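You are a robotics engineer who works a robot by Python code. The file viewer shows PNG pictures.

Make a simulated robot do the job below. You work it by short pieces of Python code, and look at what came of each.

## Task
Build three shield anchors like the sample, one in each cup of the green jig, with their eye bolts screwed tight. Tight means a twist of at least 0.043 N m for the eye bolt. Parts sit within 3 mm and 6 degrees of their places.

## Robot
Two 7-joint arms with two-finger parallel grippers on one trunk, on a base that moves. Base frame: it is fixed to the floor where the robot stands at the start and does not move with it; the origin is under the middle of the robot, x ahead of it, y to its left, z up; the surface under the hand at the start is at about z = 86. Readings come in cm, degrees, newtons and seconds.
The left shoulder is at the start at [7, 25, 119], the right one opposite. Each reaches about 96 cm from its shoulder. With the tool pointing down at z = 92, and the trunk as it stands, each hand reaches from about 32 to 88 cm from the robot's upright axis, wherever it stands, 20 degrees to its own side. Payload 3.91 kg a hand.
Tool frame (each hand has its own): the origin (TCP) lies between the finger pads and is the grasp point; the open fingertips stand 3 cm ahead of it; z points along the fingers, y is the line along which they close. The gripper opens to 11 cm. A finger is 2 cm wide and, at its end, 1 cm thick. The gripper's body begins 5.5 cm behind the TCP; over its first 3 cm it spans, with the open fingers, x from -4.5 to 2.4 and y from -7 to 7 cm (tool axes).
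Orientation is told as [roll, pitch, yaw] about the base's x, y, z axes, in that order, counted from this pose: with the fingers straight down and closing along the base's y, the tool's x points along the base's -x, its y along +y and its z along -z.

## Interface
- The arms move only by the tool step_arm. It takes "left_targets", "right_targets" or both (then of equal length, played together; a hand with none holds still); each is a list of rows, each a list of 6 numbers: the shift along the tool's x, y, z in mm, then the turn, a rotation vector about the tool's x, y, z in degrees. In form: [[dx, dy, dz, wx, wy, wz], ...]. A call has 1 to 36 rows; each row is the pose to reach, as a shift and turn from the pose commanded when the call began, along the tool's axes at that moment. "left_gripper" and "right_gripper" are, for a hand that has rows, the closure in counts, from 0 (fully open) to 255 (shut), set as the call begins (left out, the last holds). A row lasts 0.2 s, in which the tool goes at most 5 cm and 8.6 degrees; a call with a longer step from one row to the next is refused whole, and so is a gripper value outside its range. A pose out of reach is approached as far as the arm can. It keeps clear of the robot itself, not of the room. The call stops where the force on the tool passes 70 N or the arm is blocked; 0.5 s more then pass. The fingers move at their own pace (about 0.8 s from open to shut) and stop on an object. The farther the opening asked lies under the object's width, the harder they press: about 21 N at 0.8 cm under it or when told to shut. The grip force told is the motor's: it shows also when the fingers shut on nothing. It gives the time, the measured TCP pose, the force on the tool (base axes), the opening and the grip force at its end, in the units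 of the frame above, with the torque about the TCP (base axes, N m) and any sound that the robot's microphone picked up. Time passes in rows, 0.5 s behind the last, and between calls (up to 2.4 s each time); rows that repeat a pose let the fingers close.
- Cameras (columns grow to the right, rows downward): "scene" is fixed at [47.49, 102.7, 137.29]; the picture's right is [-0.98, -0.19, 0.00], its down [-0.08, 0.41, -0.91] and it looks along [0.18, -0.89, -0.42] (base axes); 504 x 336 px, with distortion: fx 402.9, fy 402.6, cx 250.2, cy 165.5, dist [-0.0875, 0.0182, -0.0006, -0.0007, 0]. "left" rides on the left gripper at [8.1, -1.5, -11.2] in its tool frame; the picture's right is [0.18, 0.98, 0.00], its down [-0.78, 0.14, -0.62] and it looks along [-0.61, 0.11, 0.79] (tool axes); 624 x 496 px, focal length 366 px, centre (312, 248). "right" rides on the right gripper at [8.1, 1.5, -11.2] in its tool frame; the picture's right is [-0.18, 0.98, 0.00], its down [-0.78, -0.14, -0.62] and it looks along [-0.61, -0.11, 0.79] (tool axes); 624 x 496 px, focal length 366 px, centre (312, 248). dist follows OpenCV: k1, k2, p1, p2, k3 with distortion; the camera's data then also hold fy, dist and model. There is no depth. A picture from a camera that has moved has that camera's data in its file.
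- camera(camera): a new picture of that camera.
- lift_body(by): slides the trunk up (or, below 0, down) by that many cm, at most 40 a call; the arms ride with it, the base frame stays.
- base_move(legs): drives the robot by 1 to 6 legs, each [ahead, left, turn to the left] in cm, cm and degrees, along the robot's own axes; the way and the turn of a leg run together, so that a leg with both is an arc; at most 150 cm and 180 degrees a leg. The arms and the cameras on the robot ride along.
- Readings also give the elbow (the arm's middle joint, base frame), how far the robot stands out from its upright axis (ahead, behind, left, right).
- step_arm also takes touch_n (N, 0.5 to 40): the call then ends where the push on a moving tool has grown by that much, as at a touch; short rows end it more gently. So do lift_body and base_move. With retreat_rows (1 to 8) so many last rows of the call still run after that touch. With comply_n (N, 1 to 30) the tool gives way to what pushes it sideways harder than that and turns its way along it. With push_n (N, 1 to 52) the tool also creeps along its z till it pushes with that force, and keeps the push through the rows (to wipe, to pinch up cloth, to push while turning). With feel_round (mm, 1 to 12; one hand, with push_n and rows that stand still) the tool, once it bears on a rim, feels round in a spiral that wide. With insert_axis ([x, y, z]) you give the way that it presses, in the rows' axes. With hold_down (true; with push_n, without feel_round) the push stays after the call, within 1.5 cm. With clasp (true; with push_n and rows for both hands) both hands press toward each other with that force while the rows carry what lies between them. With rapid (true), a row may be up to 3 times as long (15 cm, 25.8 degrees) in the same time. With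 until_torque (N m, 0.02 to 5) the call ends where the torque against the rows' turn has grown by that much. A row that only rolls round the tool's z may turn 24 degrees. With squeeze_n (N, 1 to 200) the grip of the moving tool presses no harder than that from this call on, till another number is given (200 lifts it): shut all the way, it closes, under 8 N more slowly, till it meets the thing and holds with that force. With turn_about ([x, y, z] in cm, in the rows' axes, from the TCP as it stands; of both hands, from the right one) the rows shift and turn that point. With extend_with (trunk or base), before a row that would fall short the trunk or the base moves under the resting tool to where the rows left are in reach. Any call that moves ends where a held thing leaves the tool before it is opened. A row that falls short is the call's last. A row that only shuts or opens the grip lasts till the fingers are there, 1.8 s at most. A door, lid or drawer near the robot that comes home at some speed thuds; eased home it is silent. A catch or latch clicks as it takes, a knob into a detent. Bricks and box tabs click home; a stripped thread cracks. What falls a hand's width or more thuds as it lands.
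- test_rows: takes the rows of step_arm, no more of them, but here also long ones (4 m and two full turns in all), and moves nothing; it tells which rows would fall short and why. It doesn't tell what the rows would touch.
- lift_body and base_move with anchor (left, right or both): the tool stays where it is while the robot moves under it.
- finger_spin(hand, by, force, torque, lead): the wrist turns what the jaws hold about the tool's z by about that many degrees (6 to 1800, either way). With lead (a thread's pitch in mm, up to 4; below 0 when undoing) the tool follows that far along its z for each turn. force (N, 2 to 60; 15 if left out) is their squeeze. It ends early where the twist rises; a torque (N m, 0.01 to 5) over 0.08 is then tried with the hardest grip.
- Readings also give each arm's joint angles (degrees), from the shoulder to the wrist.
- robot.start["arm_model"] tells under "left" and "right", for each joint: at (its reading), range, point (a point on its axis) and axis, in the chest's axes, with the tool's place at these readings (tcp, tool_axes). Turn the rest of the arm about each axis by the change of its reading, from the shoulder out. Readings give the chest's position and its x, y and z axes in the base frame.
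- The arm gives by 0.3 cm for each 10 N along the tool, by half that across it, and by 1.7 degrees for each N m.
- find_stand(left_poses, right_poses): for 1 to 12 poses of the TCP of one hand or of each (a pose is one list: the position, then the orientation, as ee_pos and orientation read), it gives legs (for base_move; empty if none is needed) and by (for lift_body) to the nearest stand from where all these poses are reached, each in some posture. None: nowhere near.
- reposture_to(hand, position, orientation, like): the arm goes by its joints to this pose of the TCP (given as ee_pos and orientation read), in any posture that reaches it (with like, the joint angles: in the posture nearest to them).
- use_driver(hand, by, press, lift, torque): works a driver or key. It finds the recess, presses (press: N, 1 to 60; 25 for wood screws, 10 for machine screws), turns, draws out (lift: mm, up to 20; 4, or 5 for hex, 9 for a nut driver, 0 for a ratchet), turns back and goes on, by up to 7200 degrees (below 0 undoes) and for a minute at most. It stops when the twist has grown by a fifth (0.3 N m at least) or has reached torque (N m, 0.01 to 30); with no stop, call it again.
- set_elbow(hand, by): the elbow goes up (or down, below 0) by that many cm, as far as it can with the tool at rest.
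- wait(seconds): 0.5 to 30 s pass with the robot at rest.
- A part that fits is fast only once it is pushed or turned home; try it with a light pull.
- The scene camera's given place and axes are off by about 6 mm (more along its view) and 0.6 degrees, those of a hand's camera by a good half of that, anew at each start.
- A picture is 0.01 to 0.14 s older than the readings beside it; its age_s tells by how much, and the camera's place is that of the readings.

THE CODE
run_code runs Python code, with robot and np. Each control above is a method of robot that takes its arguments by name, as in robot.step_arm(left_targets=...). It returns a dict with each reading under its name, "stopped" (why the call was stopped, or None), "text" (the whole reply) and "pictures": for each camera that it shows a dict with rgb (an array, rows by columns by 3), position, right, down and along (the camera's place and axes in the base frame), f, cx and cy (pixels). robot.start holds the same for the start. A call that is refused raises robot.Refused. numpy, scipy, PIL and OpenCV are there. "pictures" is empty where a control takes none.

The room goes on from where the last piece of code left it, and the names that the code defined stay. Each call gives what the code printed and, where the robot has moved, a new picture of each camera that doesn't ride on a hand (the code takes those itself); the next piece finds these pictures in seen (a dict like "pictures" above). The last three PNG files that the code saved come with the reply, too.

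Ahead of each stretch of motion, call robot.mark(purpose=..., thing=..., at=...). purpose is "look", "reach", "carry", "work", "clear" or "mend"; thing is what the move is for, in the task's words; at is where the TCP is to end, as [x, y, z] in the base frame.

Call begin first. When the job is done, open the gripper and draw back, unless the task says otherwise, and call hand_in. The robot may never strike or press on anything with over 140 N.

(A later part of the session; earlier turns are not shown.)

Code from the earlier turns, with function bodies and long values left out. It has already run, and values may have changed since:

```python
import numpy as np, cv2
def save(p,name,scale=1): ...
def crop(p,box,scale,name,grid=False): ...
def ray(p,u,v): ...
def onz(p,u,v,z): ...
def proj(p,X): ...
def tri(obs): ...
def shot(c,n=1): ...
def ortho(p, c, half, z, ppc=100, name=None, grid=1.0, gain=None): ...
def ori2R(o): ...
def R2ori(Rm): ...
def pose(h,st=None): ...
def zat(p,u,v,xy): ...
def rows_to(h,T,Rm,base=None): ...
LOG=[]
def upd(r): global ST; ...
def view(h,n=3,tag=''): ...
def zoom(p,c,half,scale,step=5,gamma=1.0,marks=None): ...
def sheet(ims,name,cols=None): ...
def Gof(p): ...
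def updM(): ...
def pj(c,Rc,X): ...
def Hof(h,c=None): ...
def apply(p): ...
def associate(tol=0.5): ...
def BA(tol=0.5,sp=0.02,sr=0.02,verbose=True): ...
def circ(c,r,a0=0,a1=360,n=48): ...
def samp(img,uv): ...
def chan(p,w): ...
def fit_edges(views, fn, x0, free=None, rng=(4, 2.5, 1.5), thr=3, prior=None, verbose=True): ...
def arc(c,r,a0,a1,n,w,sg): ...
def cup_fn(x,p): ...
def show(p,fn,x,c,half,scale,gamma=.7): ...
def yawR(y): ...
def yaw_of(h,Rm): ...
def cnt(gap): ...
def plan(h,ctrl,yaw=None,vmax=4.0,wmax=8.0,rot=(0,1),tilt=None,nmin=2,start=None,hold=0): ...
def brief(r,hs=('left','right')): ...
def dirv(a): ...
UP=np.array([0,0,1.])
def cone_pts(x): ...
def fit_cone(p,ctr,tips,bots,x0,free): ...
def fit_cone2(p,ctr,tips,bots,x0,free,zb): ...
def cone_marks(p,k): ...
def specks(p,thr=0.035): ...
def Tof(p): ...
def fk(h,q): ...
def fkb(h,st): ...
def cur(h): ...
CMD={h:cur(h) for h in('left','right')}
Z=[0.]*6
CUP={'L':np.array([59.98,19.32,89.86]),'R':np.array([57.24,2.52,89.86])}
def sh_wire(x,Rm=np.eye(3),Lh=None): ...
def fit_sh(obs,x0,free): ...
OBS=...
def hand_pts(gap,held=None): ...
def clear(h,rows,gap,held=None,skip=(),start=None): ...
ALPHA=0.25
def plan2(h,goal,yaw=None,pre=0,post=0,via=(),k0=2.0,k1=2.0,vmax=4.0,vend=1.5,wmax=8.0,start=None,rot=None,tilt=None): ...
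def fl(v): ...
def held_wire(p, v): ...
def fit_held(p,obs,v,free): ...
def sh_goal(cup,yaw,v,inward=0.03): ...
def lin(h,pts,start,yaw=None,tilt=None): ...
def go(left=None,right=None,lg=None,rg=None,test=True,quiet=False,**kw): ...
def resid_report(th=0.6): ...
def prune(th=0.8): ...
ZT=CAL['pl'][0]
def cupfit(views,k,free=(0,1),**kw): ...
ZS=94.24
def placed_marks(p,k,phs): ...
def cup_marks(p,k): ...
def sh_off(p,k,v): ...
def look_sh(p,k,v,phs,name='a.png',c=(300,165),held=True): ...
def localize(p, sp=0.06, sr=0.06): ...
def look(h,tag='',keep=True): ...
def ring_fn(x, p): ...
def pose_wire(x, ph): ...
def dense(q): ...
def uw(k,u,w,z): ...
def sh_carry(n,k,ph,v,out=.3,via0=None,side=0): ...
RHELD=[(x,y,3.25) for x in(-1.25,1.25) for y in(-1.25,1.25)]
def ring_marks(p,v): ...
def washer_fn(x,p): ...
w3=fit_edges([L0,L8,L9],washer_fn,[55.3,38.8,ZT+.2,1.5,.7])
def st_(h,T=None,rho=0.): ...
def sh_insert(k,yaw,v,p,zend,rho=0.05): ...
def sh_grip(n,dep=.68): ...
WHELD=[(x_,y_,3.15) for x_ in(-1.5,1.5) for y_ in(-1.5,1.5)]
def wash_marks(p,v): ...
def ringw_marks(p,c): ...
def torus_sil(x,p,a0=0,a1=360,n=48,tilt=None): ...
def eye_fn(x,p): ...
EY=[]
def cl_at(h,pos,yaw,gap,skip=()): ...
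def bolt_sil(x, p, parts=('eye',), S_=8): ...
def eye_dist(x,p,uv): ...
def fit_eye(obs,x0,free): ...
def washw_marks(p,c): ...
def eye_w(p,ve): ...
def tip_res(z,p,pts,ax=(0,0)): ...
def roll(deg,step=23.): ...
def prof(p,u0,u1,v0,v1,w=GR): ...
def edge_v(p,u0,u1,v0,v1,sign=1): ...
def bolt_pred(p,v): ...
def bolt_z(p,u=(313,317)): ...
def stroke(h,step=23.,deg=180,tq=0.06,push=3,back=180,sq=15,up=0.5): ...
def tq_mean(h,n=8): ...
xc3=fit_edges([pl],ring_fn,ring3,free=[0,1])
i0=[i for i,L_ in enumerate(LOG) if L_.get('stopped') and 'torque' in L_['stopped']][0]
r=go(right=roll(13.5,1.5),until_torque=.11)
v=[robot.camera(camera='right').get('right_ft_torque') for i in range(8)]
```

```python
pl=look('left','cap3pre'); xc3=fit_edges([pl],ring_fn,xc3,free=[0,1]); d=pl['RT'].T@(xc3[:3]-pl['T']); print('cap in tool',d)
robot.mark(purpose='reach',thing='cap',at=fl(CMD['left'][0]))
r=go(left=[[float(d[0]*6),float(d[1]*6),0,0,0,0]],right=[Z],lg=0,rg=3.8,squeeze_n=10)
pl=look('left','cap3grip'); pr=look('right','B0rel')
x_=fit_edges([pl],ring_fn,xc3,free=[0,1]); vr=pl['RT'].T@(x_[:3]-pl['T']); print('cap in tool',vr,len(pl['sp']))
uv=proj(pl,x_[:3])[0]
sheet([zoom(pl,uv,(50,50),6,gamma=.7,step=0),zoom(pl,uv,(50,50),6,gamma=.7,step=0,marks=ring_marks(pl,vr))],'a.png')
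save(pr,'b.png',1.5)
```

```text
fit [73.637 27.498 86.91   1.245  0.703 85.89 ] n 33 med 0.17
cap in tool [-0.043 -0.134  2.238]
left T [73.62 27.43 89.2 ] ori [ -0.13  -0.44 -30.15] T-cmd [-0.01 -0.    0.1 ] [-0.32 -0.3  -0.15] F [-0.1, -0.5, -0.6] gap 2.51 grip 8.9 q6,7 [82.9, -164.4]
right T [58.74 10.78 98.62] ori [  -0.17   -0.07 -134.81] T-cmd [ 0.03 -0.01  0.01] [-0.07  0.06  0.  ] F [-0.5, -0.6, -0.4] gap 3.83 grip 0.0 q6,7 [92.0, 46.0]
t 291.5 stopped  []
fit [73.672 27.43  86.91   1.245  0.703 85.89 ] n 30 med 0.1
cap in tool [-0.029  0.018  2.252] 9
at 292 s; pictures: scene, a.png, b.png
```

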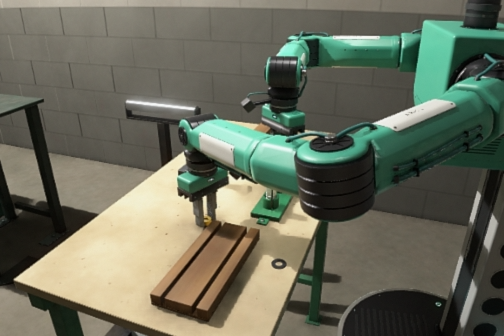

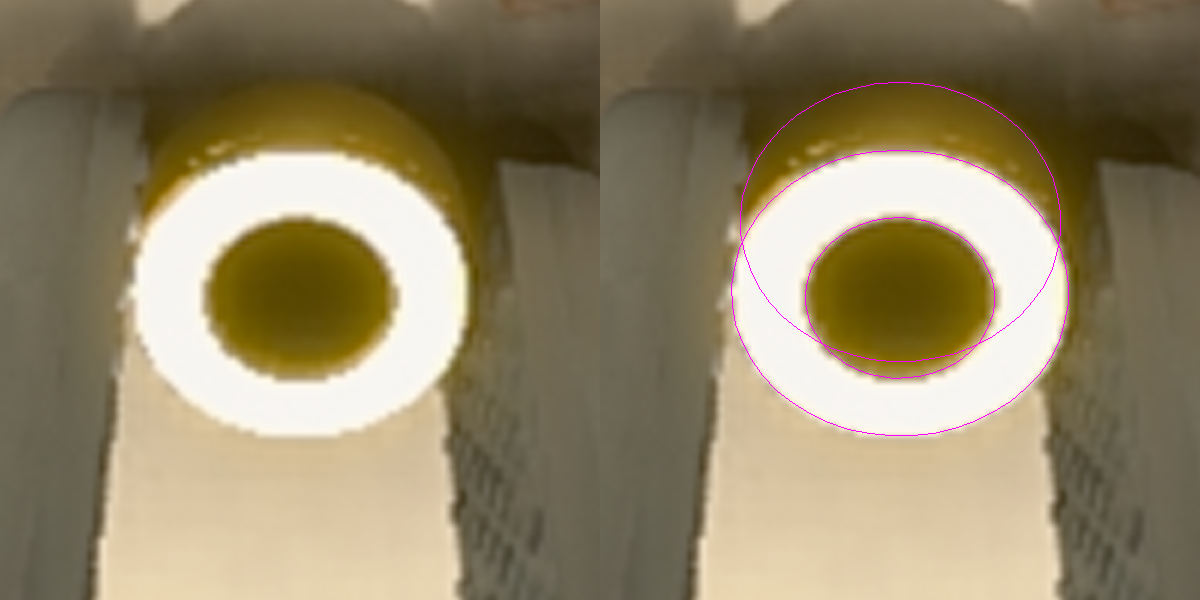

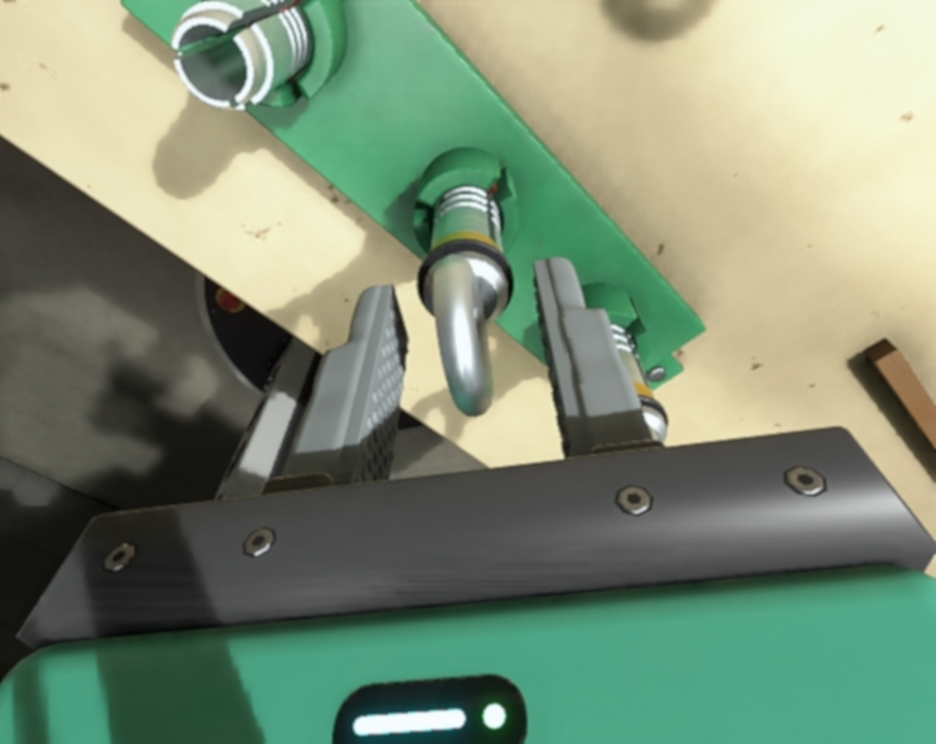

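```python
OBS['inM']=(*CUP['M'][:2],2.25,99.6)
E=EY[2]; yB=E[3]-180; gb=np.array([E[0]+.05,E[1]+.03,101.2])
rr=plan2('right',gb,yaw=yB,pre=4.8,post=0,k0=1.2,k1=2.0,via=[(66,3,105.5)]); print(len(rr),np.round(plan2.pts,1).tolist())
c2=clear('right',rr,3.8,skip=('inM','bolt3')); clear('right',rr,3.8)
yL=-20.
g=np.array([*CUP['L'][:2],0])-yawR(yL)@(vr*[1,1,0]); g[2]=ZS+.5+vr[2]+1.03
rl=plan2('left',g,yaw=yL,pre=1.6,post=.6,k0=8.0,k1=1.8,vmax=3.0,vend=1.0); print(len(rl),np.round(plan2.pts,1).tolist())
c1=clear('left',rl,2.5,RHELD,skip=('inL',)); clear('left',rl,2.5,RHELD)
assert c1>1.5 and c2>1.5
rl=[Z]*max(4,len(rr)-len(rl))+rl
robot.mark(purpose='carry',thing='cap',at=fl(g))
r=go(left=rl,right=rr)
pl=look('left','cap3L'); pr=look('right','B2hov')
c=pl['T']+pl['RT']@vr; print('cap world',c,'cup',CUP['L'],len(pl['sp']),len(pr['sp']))
uv=proj(pl,c)[0]
sheet([zoom(pl,uv+[0,-22],(45,60),7,gamma=.7,step=10),zoom(pl,uv+[0,-22],(45,60),7,gamma=.7,step=0,marks=ring_marks(pl,vr)+cup_marks(pl,'L')+placed_marks(pl,'L',[290.8,170.8,50.8]))],'a.png')
uv=proj(pr,E[:3])[0]
sheet([zoom(pr,uv,(45,70),6,gamma=.7,step=10),zoom(pr,uv,(45,70),6,gamma=.7,step=0,marks=bolt_sil([E[0]+.05,E[1]+.03,95.25,E[3],1.69,.48],pr))],'b.png')
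```

```text
16 [[58.7, 10.8, 100.0], [58.7, 10.8, 101.5], [58.8, 10.7, 103.7], [60.5, 8.1, 104.6], [62.2, 4.7, 104.8], [63.6, 1.2, 104.8], [64.7, -2.4, 104.8], [65.6, -6.1, 104.6], [66.4, -9.8, 104.5], [67.1, -13.5, 104.3], [67.7, -17.2, 104.0], [68.3, -20.9, 103.7], [68.8, -24.6, 103.3], [69.3, -28.3, 102.8], [69.6, -31.0, 102.2], [69.8, -32.5, 101.2]]
right clear [('inR', 2.3), ('inL', 5.4), ('cupM', 6.1)]
right clear [('inM', -0.5), ('bolt3_2', 1.5), ('bolt3_1', 1.5)]
10 [[73.6, 27.4, 90.1], [73.6, 27.4, 91.7], [72.7, 26.9, 94.0], [71.1, 25.9, 96.0], [69.0, 24.6, 97.4], [66.7, 23.3, 98.4], [64.4, 21.9, 99.0], [62.0, 20.5, 99.3], [60.3, 19.4, 99.0], [60.0, 19.2, 98.0]]
left clear [('srack03', 2.1), ('inM', 2.9), ('srack13', 3.7)]
left clear [('inL', 0.7), ('srack03', 2.1), ('inM', 2.9)]
left T [60.06 19.29 98.06] ori [  0.07   0.09 -20.21] T-cmd [0.08 0.04 0.04] [ 0.09  0.06 -0.21] F [0.3, -0.2, 0.8] gap 2.51 grip 8.4 q6,7 [91.6, -130.0]
right T [ 69.5  -32.58 101.22] ori [  0.1    0.   -79.87] T-cmd [-0.3  -0.06  0.02] [ 0.02 -0.1  -0.3 ] F [-0.8, -0.7, -0.1] gap 3.83 grip 0.1 q6,7 [95.2, -55.8]
t 295.9 stopped  []
cap world [60.043 19.35  95.697] cup [60.007 19.251 89.835] 10 6
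at 296 s; pictures: scene, a.png, b.png
```

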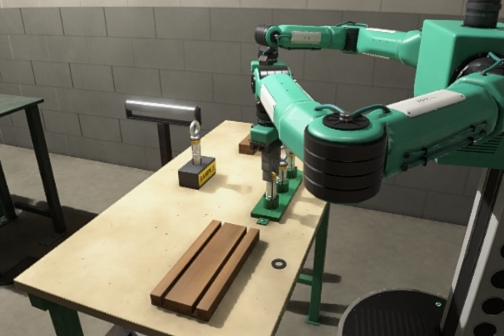

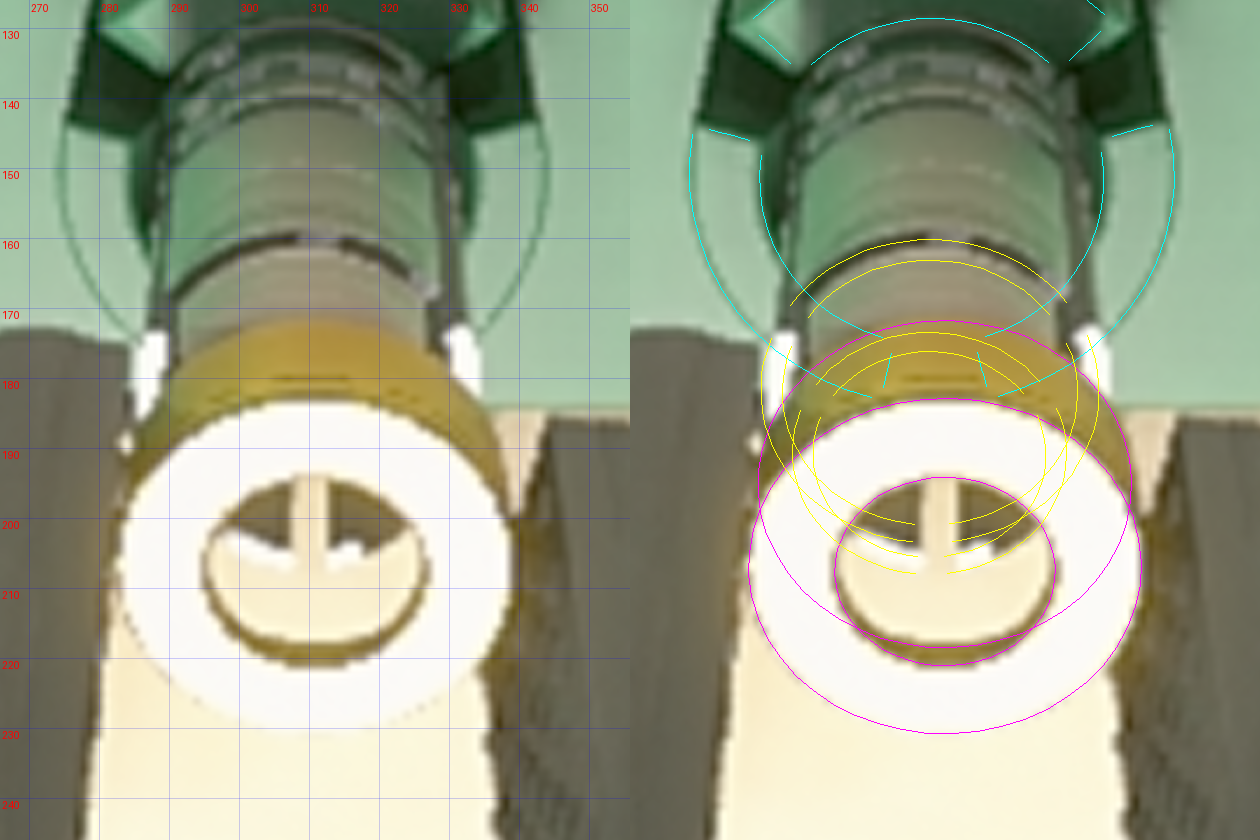

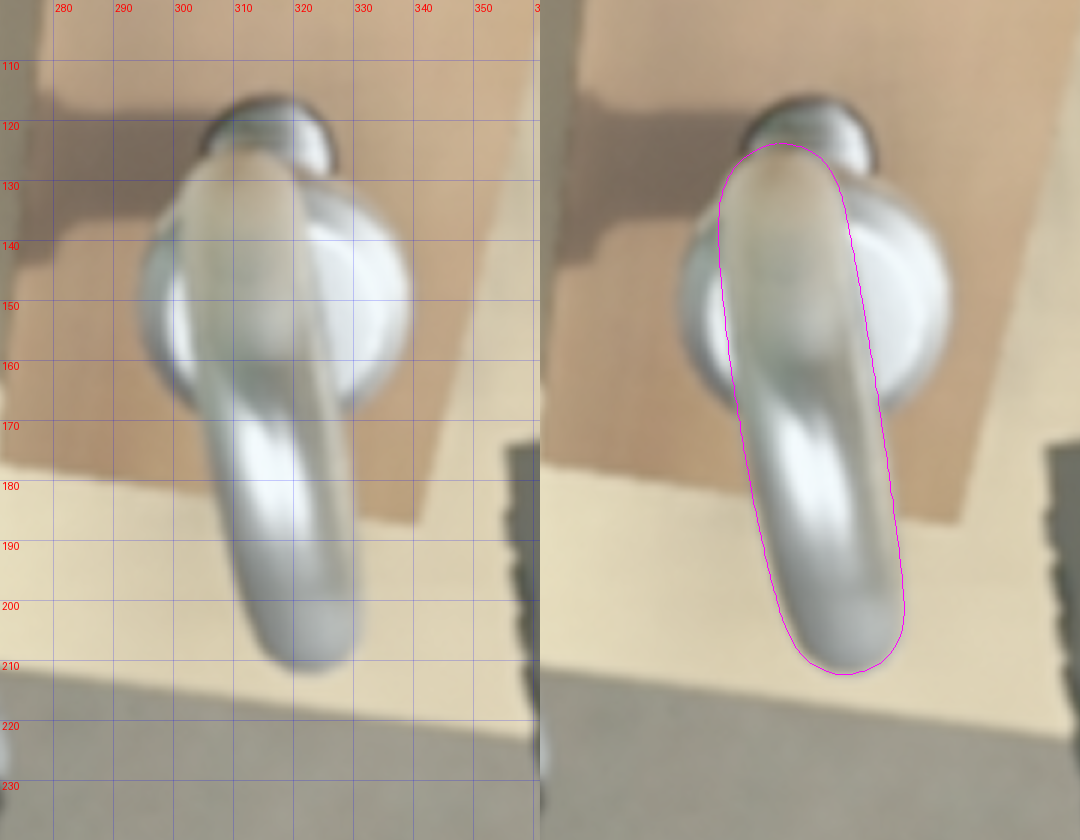

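```python
g=np.array([60.0,19.275,0])-yawR(yL)@(vr*[1,1,0]); g[2]=96.4
st=st_('left',pl['T'],.45); mid=g.copy(); mid[2]=st[0][2]-.15
robot.mark(purpose='carry',thing='cap',at=fl(g))
r=go(left=lin('left',np.linspace(mid,g,7),st,yL),touch_n=4)
pl=look('left','cap3Ldown')
c=pl['T']+pl['RT']@vr; print('cap world',c,'cup',CUP['L'],len(pl['sp']))
uv=proj(pl,c)[0]
sheet([zoom(pl,uv+[0,-22],(45,60),7,gamma=.7,step=10),zoom(pl,uv+[0,-22],(45,60),7,gamma=.7,step=0,marks=ring_marks(pl,vr)+cup_marks(pl,'L')+placed_marks(pl,'L',[290.8,170.8,50.8]))],'a.png')
```

```text
left T [59.85 19.36 96.66] ori [  0.08   0.05 -20.19] T-cmd [-0.11  0.13  0.22] [ 0.1   0.02 -0.19] F [-0.6, 0.5, -0.3] gap 2.51 grip 7.7 q6,7 [90.7, -129.9]
t 298.1 stopped stopped in row 7 (left hand): the force on the tool changed by as much as was asked; the c []
cap world [59.92  19.371 94.416] cup [60.007 19.251 89.835] 9
at 298 s; pictures: scene, a.png
```

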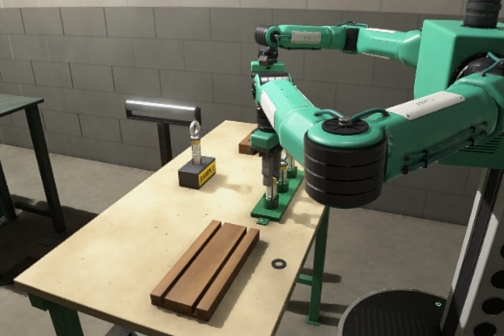

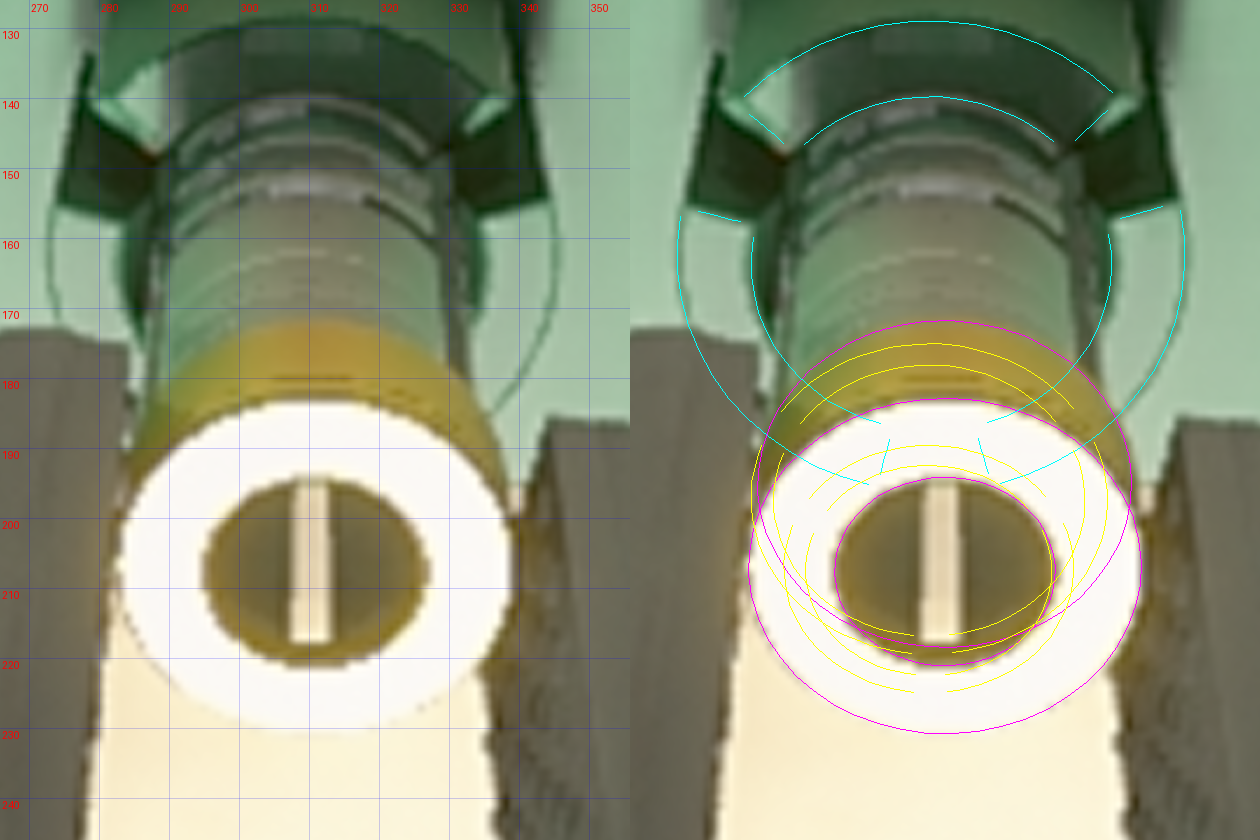

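```python
e2=np.array([E[0]+.085,E[1]+.035,95.25,E[3],1.69,.48]); yB=e2[3]-180
gb=np.array([e2[0],e2[1],96.8]); st=st_('right',pr['T'],.3)
pts=[gb+UP*h for h in(3.4,1.9,.7,0)]
robot.mark(purpose='reach',thing='eye bolt',at=fl(gb))
r=go(left=[Z],right=lin('right',pts,st,yB),lg=4.2,rg=2.8)
pl=look('left','cap3rel'); pr=look('right','B2down')
xcL=fit_edges([pl],ring_fn,[59.93,19.36,94.43,1.245,.70,93.40],free=[0,1]); print('cap off',xcL[:2]-CUP['L'][:2],len(pl['sp']))
uv=proj(pl,xcL[:3])[0]
sheet([zoom(pl,uv+[0,-22],(45,60),7,gamma=.7,step=10),zoom(pl,uv+[0,-22],(45,60),7,gamma=.7,step=0,marks=ringw_marks(pl,xcL[:3])+cup_marks(pl,'L'))],'a.png')
print('eye in tool',pr['RT'].T@(e2[:3]-pr['T']),len(pr['sp']))
uv=proj(pr,e2[:3])[0]
sheet([zoom(pr,uv,(60,80),5,gamma=.7,step=10),zoom(pr,uv,(60,80),5,gamma=.7,step=0,marks=bolt_sil(e2,pr))],'b.png')
```

```text
left T [59.84 19.3  96.62] ori [  0.03  -0.27 -20.11] T-cmd [-0.09  0.04 -0.04] [-0.07 -0.27 -0.09] F [-0.4, -0.9, -0.4] gap 4.19 grip 0.1 q6,7 [90.4, -129.9]
right T [ 69.68 -32.52  96.96] ori [ -0.07   0.05 -79.87] T-cmd [-0.22 -0.03  0.17] [ 0.04  0.08 -0.3 ] F [-0.6, 0.5, 0.4] gap 2.86 grip 0.0 q6,7 [91.4, -56.2]
t 299.5 stopped  []
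fit [59.925 19.326 94.43   1.245  0.7   93.4  ] n 41 med 0.19
cap off [-0.082  0.075] 7
eye in tool [0.028 0.146 1.711] 6
at 300 s; pictures: scene, a.png, b.png
```

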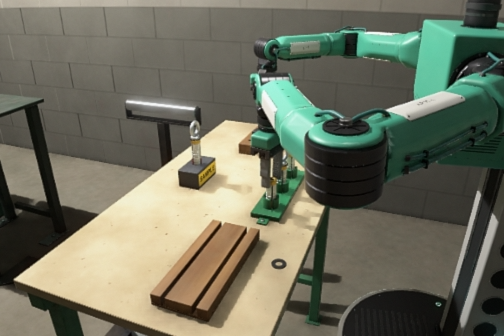

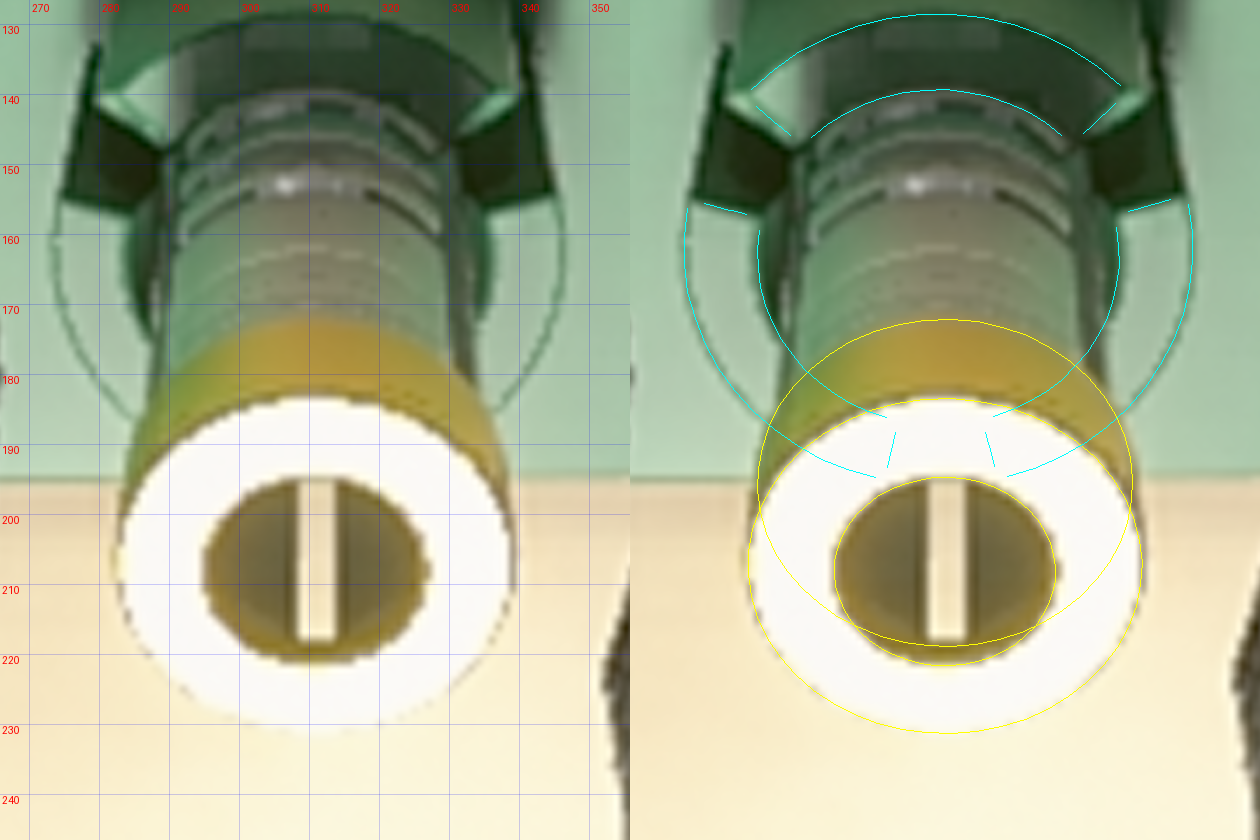

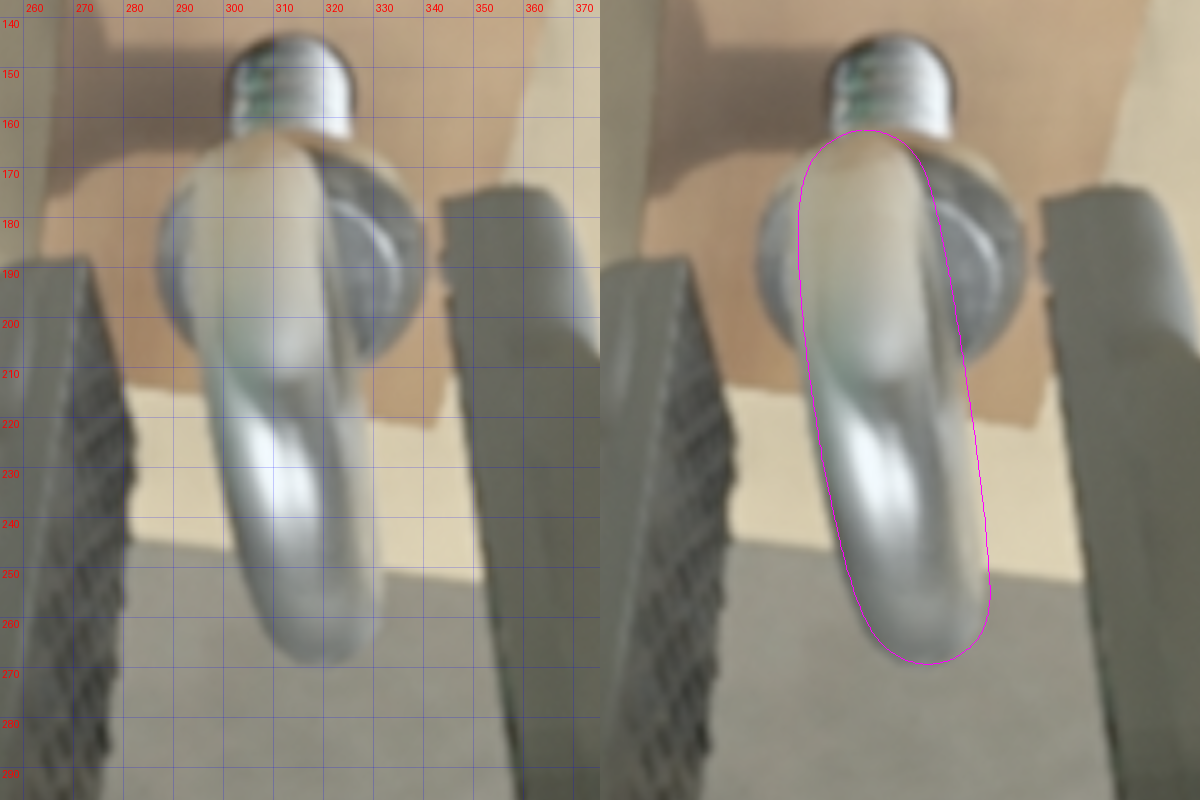

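```python
OBS['inL']=(*CUP['L'][:2],1.3,94.45)
yW=-5.; gw=np.array([w3[0],w3[1],ZT+4.5])
rl=plan2('left',gw,yaw=yW,pre=1.6,post=1.8,k0=2.0,k1=6.0); print(len(rl),np.round(plan2.pts,1).tolist())
c1=clear('left',rl,4.2,skip=('inL',)); clear('left',rl,4.2)
q=lin('left',[gw,[gw[0],gw[1],ZT+2.75]],(gw,yawR(yW))); clear('left',q,4.2,start=(gw,yawR(yW)))
assert c1>1.5
robot.mark(purpose='reach',thing='washer',at=fl(gw))
r=go(left=rl)
pl=look('left','w3hov')
xw=fit_edges([pl],washer_fn,w3,free=[0,1]); print('washer in tool',pl['RT'].T@(xw[:3]-pl['T']),len(pl['sp']))
uv=proj(pl,xw[:3])[0]
sheet([zoom(pl,uv,(60,60),5,gamma=.7,step=0),zoom(pl,uv,(60,60),5,gamma=.7,step=0,marks=washw_marks(pl,xw[:3]))],'b.png')
```

```text
9 [[59.9, 19.3, 98.2], [59.4, 21.4, 99.0], [58.6, 24.8, 98.9], [57.7, 28.5, 98.3], [56.8, 32.1, 97.5], [56.0, 35.6, 96.1], [55.4, 38.2, 94.1], [55.2, 38.9, 91.9], [55.2, 38.9, 90.4]]
left clear [('inM', 1.7), ('cupL', 4.1), ('srack10', 5.3)]
left clear [('inL', 0.8), ('inM', 1.7), ('cupL', 4.1)]
left clear [('srack00', 5.2), ('srack10', 5.3), ('srack20', 5.6)]
left T [55.18 39.04 90.31] ori [-0.21 -0.12 -4.85] T-cmd [-0.03  0.11 -0.08] [-0.22 -0.1   0.15] F [0.3, 0.2, -0.8] gap 4.19 grip 0.0 q6,7 [80.5, -139.8]
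t 301.9 stopped  []
fit [55.218 38.946 85.989  1.523  0.647] n 59 med 0.33
washer in tool [-0.155 -0.142  4.302] 8
at 302 s; pictures: scene, b.png
```

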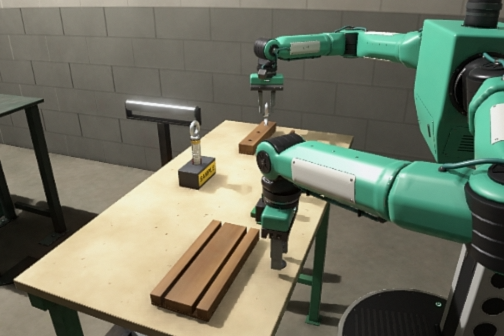

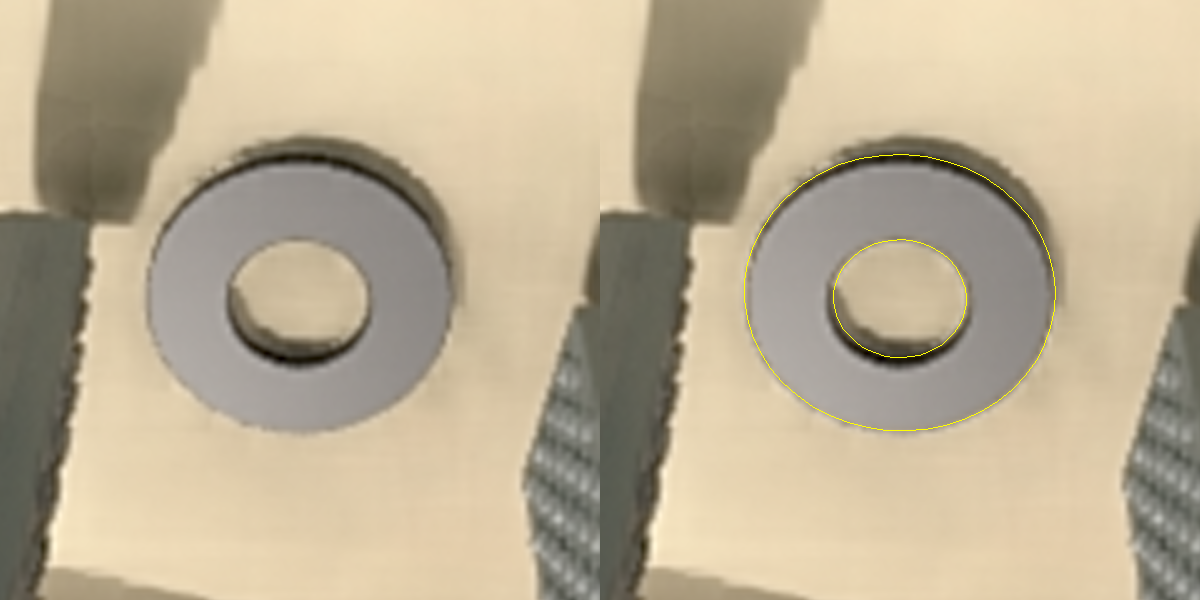

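```python
gw=np.array([xw[0],xw[1],ZT+2.75]); st=st_('left',pl['T'],.3)
mid=gw.copy(); mid[2]=st[0][2]-.4
robot.mark(purpose='reach',thing='washer',at=fl(gw))
r=go(left=lin('left',np.linspace(mid,gw,5),st,yW),touch_n=2.5)
pl=look('left','w3down')
print('washer in tool',pl['RT'].T@(xw[:3]-pl['T']),len(pl['sp']))
uv=proj(pl,xw[:3])[0]
sheet([zoom(pl,uv,(80,60),4,gamma=.7,step=0),zoom(pl,uv,(80,60),4,gamma=.7,step=0,marks=washw_marks(pl,xw[:3]))],'b.png')
```

```text
left T [55.26 38.98 89.  ] ori [-0.18 -0.05 -4.86] T-cmd [-0.    0.08  0.33] [-0.18 -0.03  0.14] F [-0.2, -0.2, 0.3] gap 4.19 grip 0.0 q6,7 [79.2, -139.5]
t 303.5 stopped stopped in row 5 (left hand): the force on the tool changed by as much as was asked; the c []
washer in tool [ 0.001 -0.03   3.032] 7
at 304 s; pictures: scene, b.png
```

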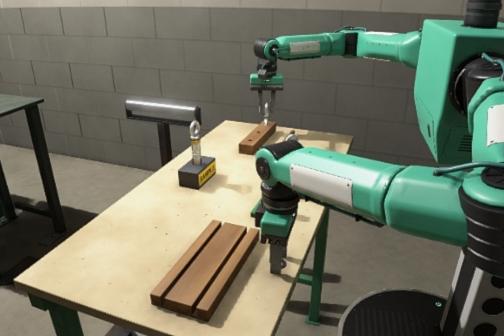

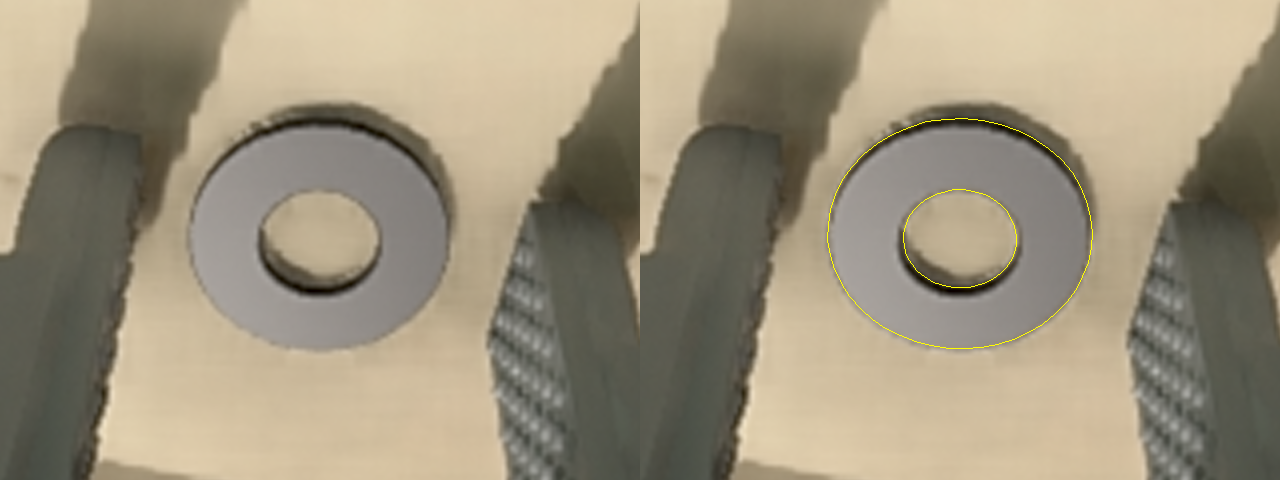

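```python
robot.mark(purpose='reach',thing='washer',at=fl(CMD['left'][0]))
r=go(left=[Z],push_n=2,hold_down=True)
r=go(left=[Z],lg=0,squeeze_n=10,push_n=2)
pl=look('left','w3grip')
xw2=fit_edges([pl],washer_fn,xw,free=[0,1]); vw=pl['RT'].T@(xw2[:3]-pl['T']); print('washer in tool',vw)
uv=proj(pl,xw[:3])[0]
sheet([zoom(pl,uv,(80,60),4,gamma=.7,step=0),zoom(pl,uv,(80,60),4,gamma=.7,step=0,marks=wash_marks(pl,vw))],'b.png')
```

```text
left T [55.24 38.98 89.  ] ori [-0.17 -0.12 -4.86] T-cmd [-0.01  0.06  0.  ] [-0.16 -0.1   0.12] F [0.9, 0.6, 2.2] gap 4.19 grip 0.2 q6,7 [79.1, -139.5]
t 304.0 stopped  []
left T [55.23 38.97 88.99] ori [-0.   -0.09 -4.83] T-cmd [-0.02  0.04 -0.01] [ 0.03 -0.07  0.14] F [-0.5, 0.1, 2.6] gap 2.87 grip 8.1 q6,7 [79.3, -139.4]
t 305.8 stopped  []
fit [55.069 38.99  85.989  1.523  0.647] n 59 med 0.52
washer in tool [0.12  0.023 3.014]
at 306 s; pictures: scene, b.png
```

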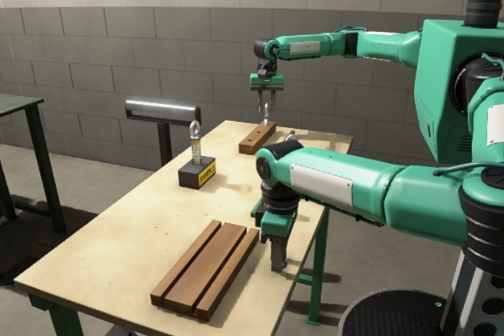

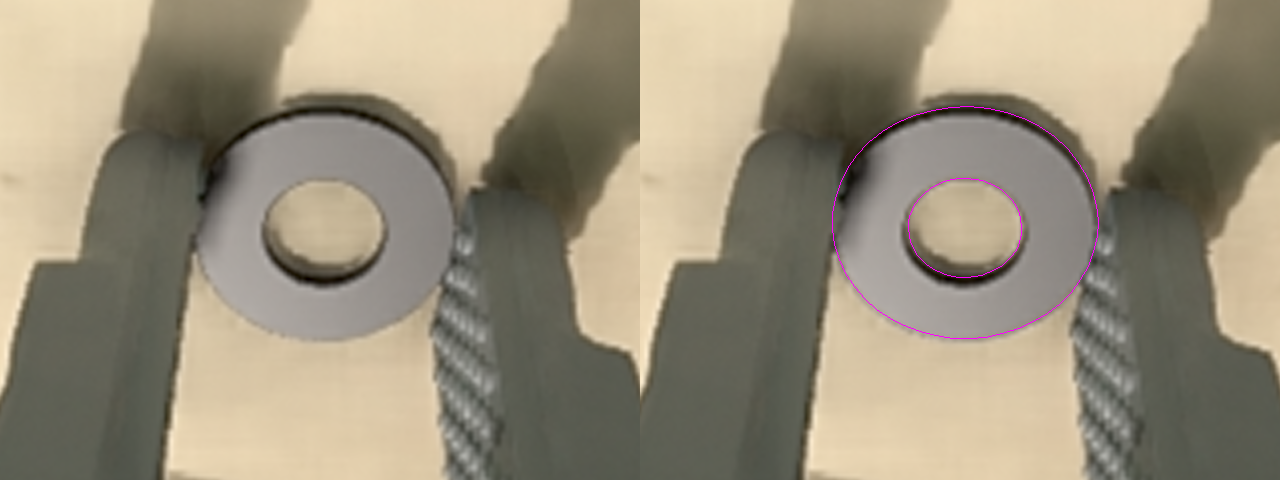

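```python
tL=np.array([59.95,19.30,0]); g=tL-yawR(yW)@(vw*[1,1,0]); g[2]=98.1
rl=plan2('left',g,yaw=yW,pre=1.6,post=.6,k0=8.0,k1=1.8,vmax=3.0,vend=1.0); print(len(rl),np.round(plan2.pts,1).tolist())
c1=clear('left',rl,2.9,WHELD,skip=('inL',)); clear('left',rl,2.9,WHELD)
assert c1>1.5
robot.mark(purpose='carry',thing='washer',at=fl(g))
r=go(left=rl)
pl=look('left','w3L')
c=pl['T']+pl['RT']@vw; uv=proj(pl,c)[0]
sheet([zoom(pl,uv+[0,-10],(55,60),5.5,gamma=.7,step=0),zoom(pl,uv+[0,-10],(55,60),5.5,gamma=.7,step=0,marks=wash_marks(pl,vw)+ringw_marks(pl,xcL[:3])+cup_marks(pl,'L'))],'b.png')
print('washer world',c,'cap',xcL[:3],len(pl['sp']))
```

```text
11 [[55.2, 38.9, 90.0], [55.3, 38.8, 91.7], [55.6, 37.6, 94.0], [56.1, 35.3, 95.8], [56.8, 32.8, 97.1], [57.4, 30.1, 98.0], [58.1, 27.4, 98.7], [58.8, 24.6, 99.2], [59.5, 21.8, 99.3], [60.0, 19.7, 99.1], [60.1, 19.3, 98.1]]
left clear [('inM', 2.8), ('srack10', 4.6), ('srack20', 4.9)]
left clear [('inL', 0.7), ('inM', 2.8), ('srack10', 4.6)]
left T [59.8  19.09 97.95] ori [-0.04 -0.08 -4.86] T-cmd [-0.27 -0.18 -0.15] [-0.05 -0.07  0.14] F [-0.4, -0.5, 0.4] gap 2.87 grip 8.4 q6,7 [92.7, -114.4]
t 308.4 stopped  []
washer world [59.738 19.197 94.908] cap [59.925 19.326 94.43 ] 8
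at 308 s; pictures: scene, b.png
```

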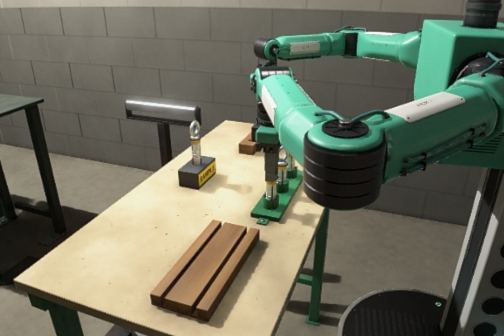

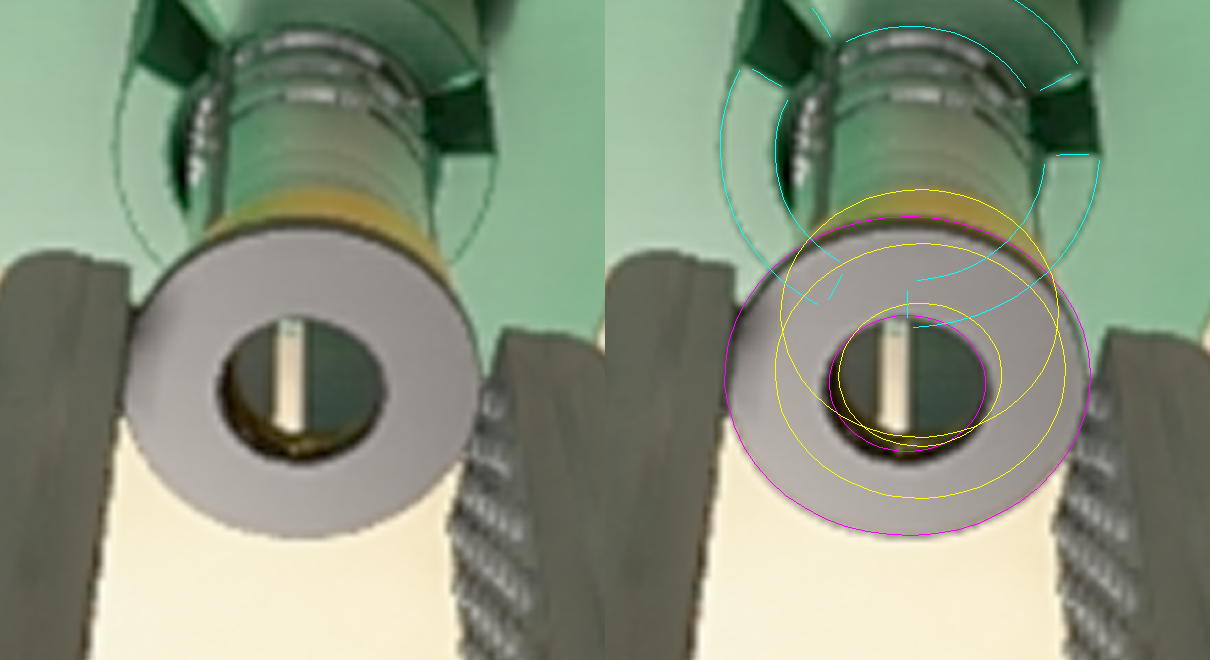

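```python
g=tL-yawR(yW)@(vw*[1,1,0]); st=st_('left',pl['T'],.4); print(ALPHA,st[0],pl['T'],g)
pts=[g+UP*z for z in(st[0][2]-.03,97.85,97.65,97.45,97.3)]
robot.mark(purpose='carry',thing='washer',at=fl(pts[-1]))
r=go(left=lin('left',pts,st,yW),touch_n=2.5)
pl=look('left','w3Ldown')
c=pl['T']+pl['RT']@vw; uv=proj(pl,c)[0]
sheet([zoom(pl,uv+[0,-10],(55,60),5.5,gamma=.7,step=0),zoom(pl,uv+[0,-10],(55,60),5.5,gamma=.7,step=0,marks=wash_marks(pl,vw)+ringw_marks(pl,xcL[:3])+cup_marks(pl,'L'))],'b.png')
print('washer world',c,'cap',xcL[:3],len(pl['sp']))
pr=look('right','B2down2'); print('eye in tool',pr['RT'].T@(e2[:3]-pr['T']),len(pr['sp']))
```

```text
0.25 [59.941 19.199 98.006] [59.851 19.164 97.922] [60.067 19.267  0.   ]
left T [60.11 19.25 97.54] ori [ 0.01 -0.12 -4.87] T-cmd [-0.01 -0.04  0.18] [ 0.   -0.12  0.13] F [-0.2, 0.2, 0.5] gap 2.87 grip 8.6 q6,7 [91.8, -114.8]
t 309.9 stopped stopped in row 5 (left hand): the force on the tool changed by as much as was asked; the c []
washer world [59.954 19.345 94.562] cap [59.925 19.326 94.43 ] 8
eye in tool [0.016 0.144 1.701] 6
at 310 s; pictures: scene, b.png
```

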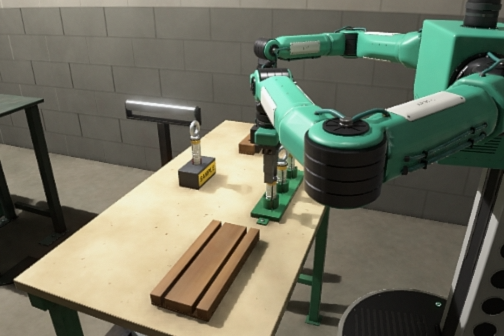

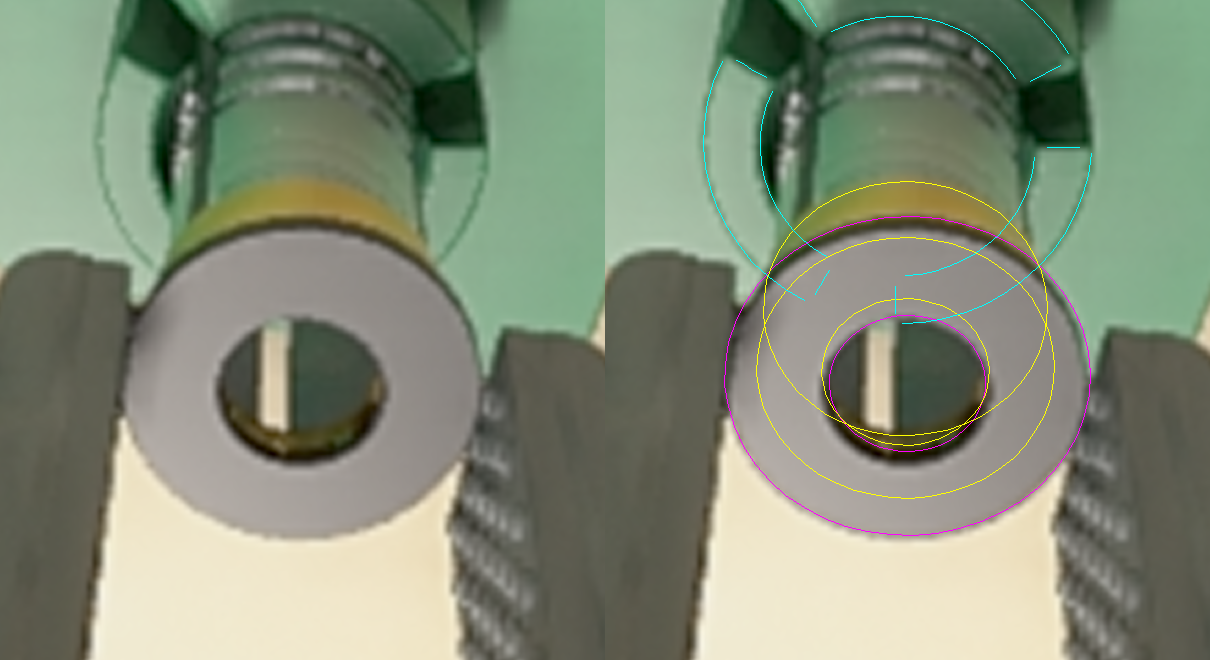

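```python
robot.mark(purpose='reach',thing='eye bolt',at=fl(CMD['right'][0]))
r=go(left=[Z],right=[[0,1.1,0.9,0,0,0]],lg=3.8,rg=0,squeeze_n=15)
pl=look('left','w3rel'); pr=look('right','B2grip')
xwL=fit_edges([pl],washer_fn,[59.95,19.34,94.56,1.52,.65],free=[0,1]); print('washer off',xwL[:2]-CUP['L'][:2])
uv=proj(pl,xwL[:3])[0]
sheet([zoom(pl,uv+[0,-10],(55,60),5.5,gamma=.7,step=0),zoom(pl,uv+[0,-10],(55,60),5.5,gamma=.7,step=0,marks=washw_marks(pl,xwL[:3])+cup_marks(pl,'L'))],'a.png')
ve0=pr['RT'].T@(e2[:3]-pr['T']); print('eye in tool',ve0,len(pr['sp']))
uv=proj(pr,e2[:3])[0]
sheet([zoom(pr,uv,(60,80),5,gamma=.7,step=10),zoom(pr,uv,(60,80),5,gamma=.7,step=0,marks=bolt_sil(eye_w(pr,ve0),pr))],'b.png')
```

```text
left T [60.01 19.23 97.63] ori [ 0.03 -0.03 -4.88] T-cmd [-0.11 -0.05  0.09] [ 0.02 -0.02  0.1 ] F [-0.5, 0.4, -0.4] gap 3.77 grip 0.0 q6,7 [91.9, -114.8]
right T [ 69.9  -32.45  96.84] ori [ -0.26   0.11 -79.84] T-cmd [-0.05  0.03  0.1 ] [ 0.06  0.27 -0.23] F [0.3, -1.2, 0.0] gap 0.95 grip 13.1 q6,7 [91.5, -56.3]
t 310.8 stopped  []
fit [59.958 19.317 94.56   1.52   0.65 ] n 52 med 0.33
washer off [-0.049  0.067]
eye in tool [ 0.004 -0.031  1.596] 7
at 311 s; pictures: scene, a.png, b.png
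```

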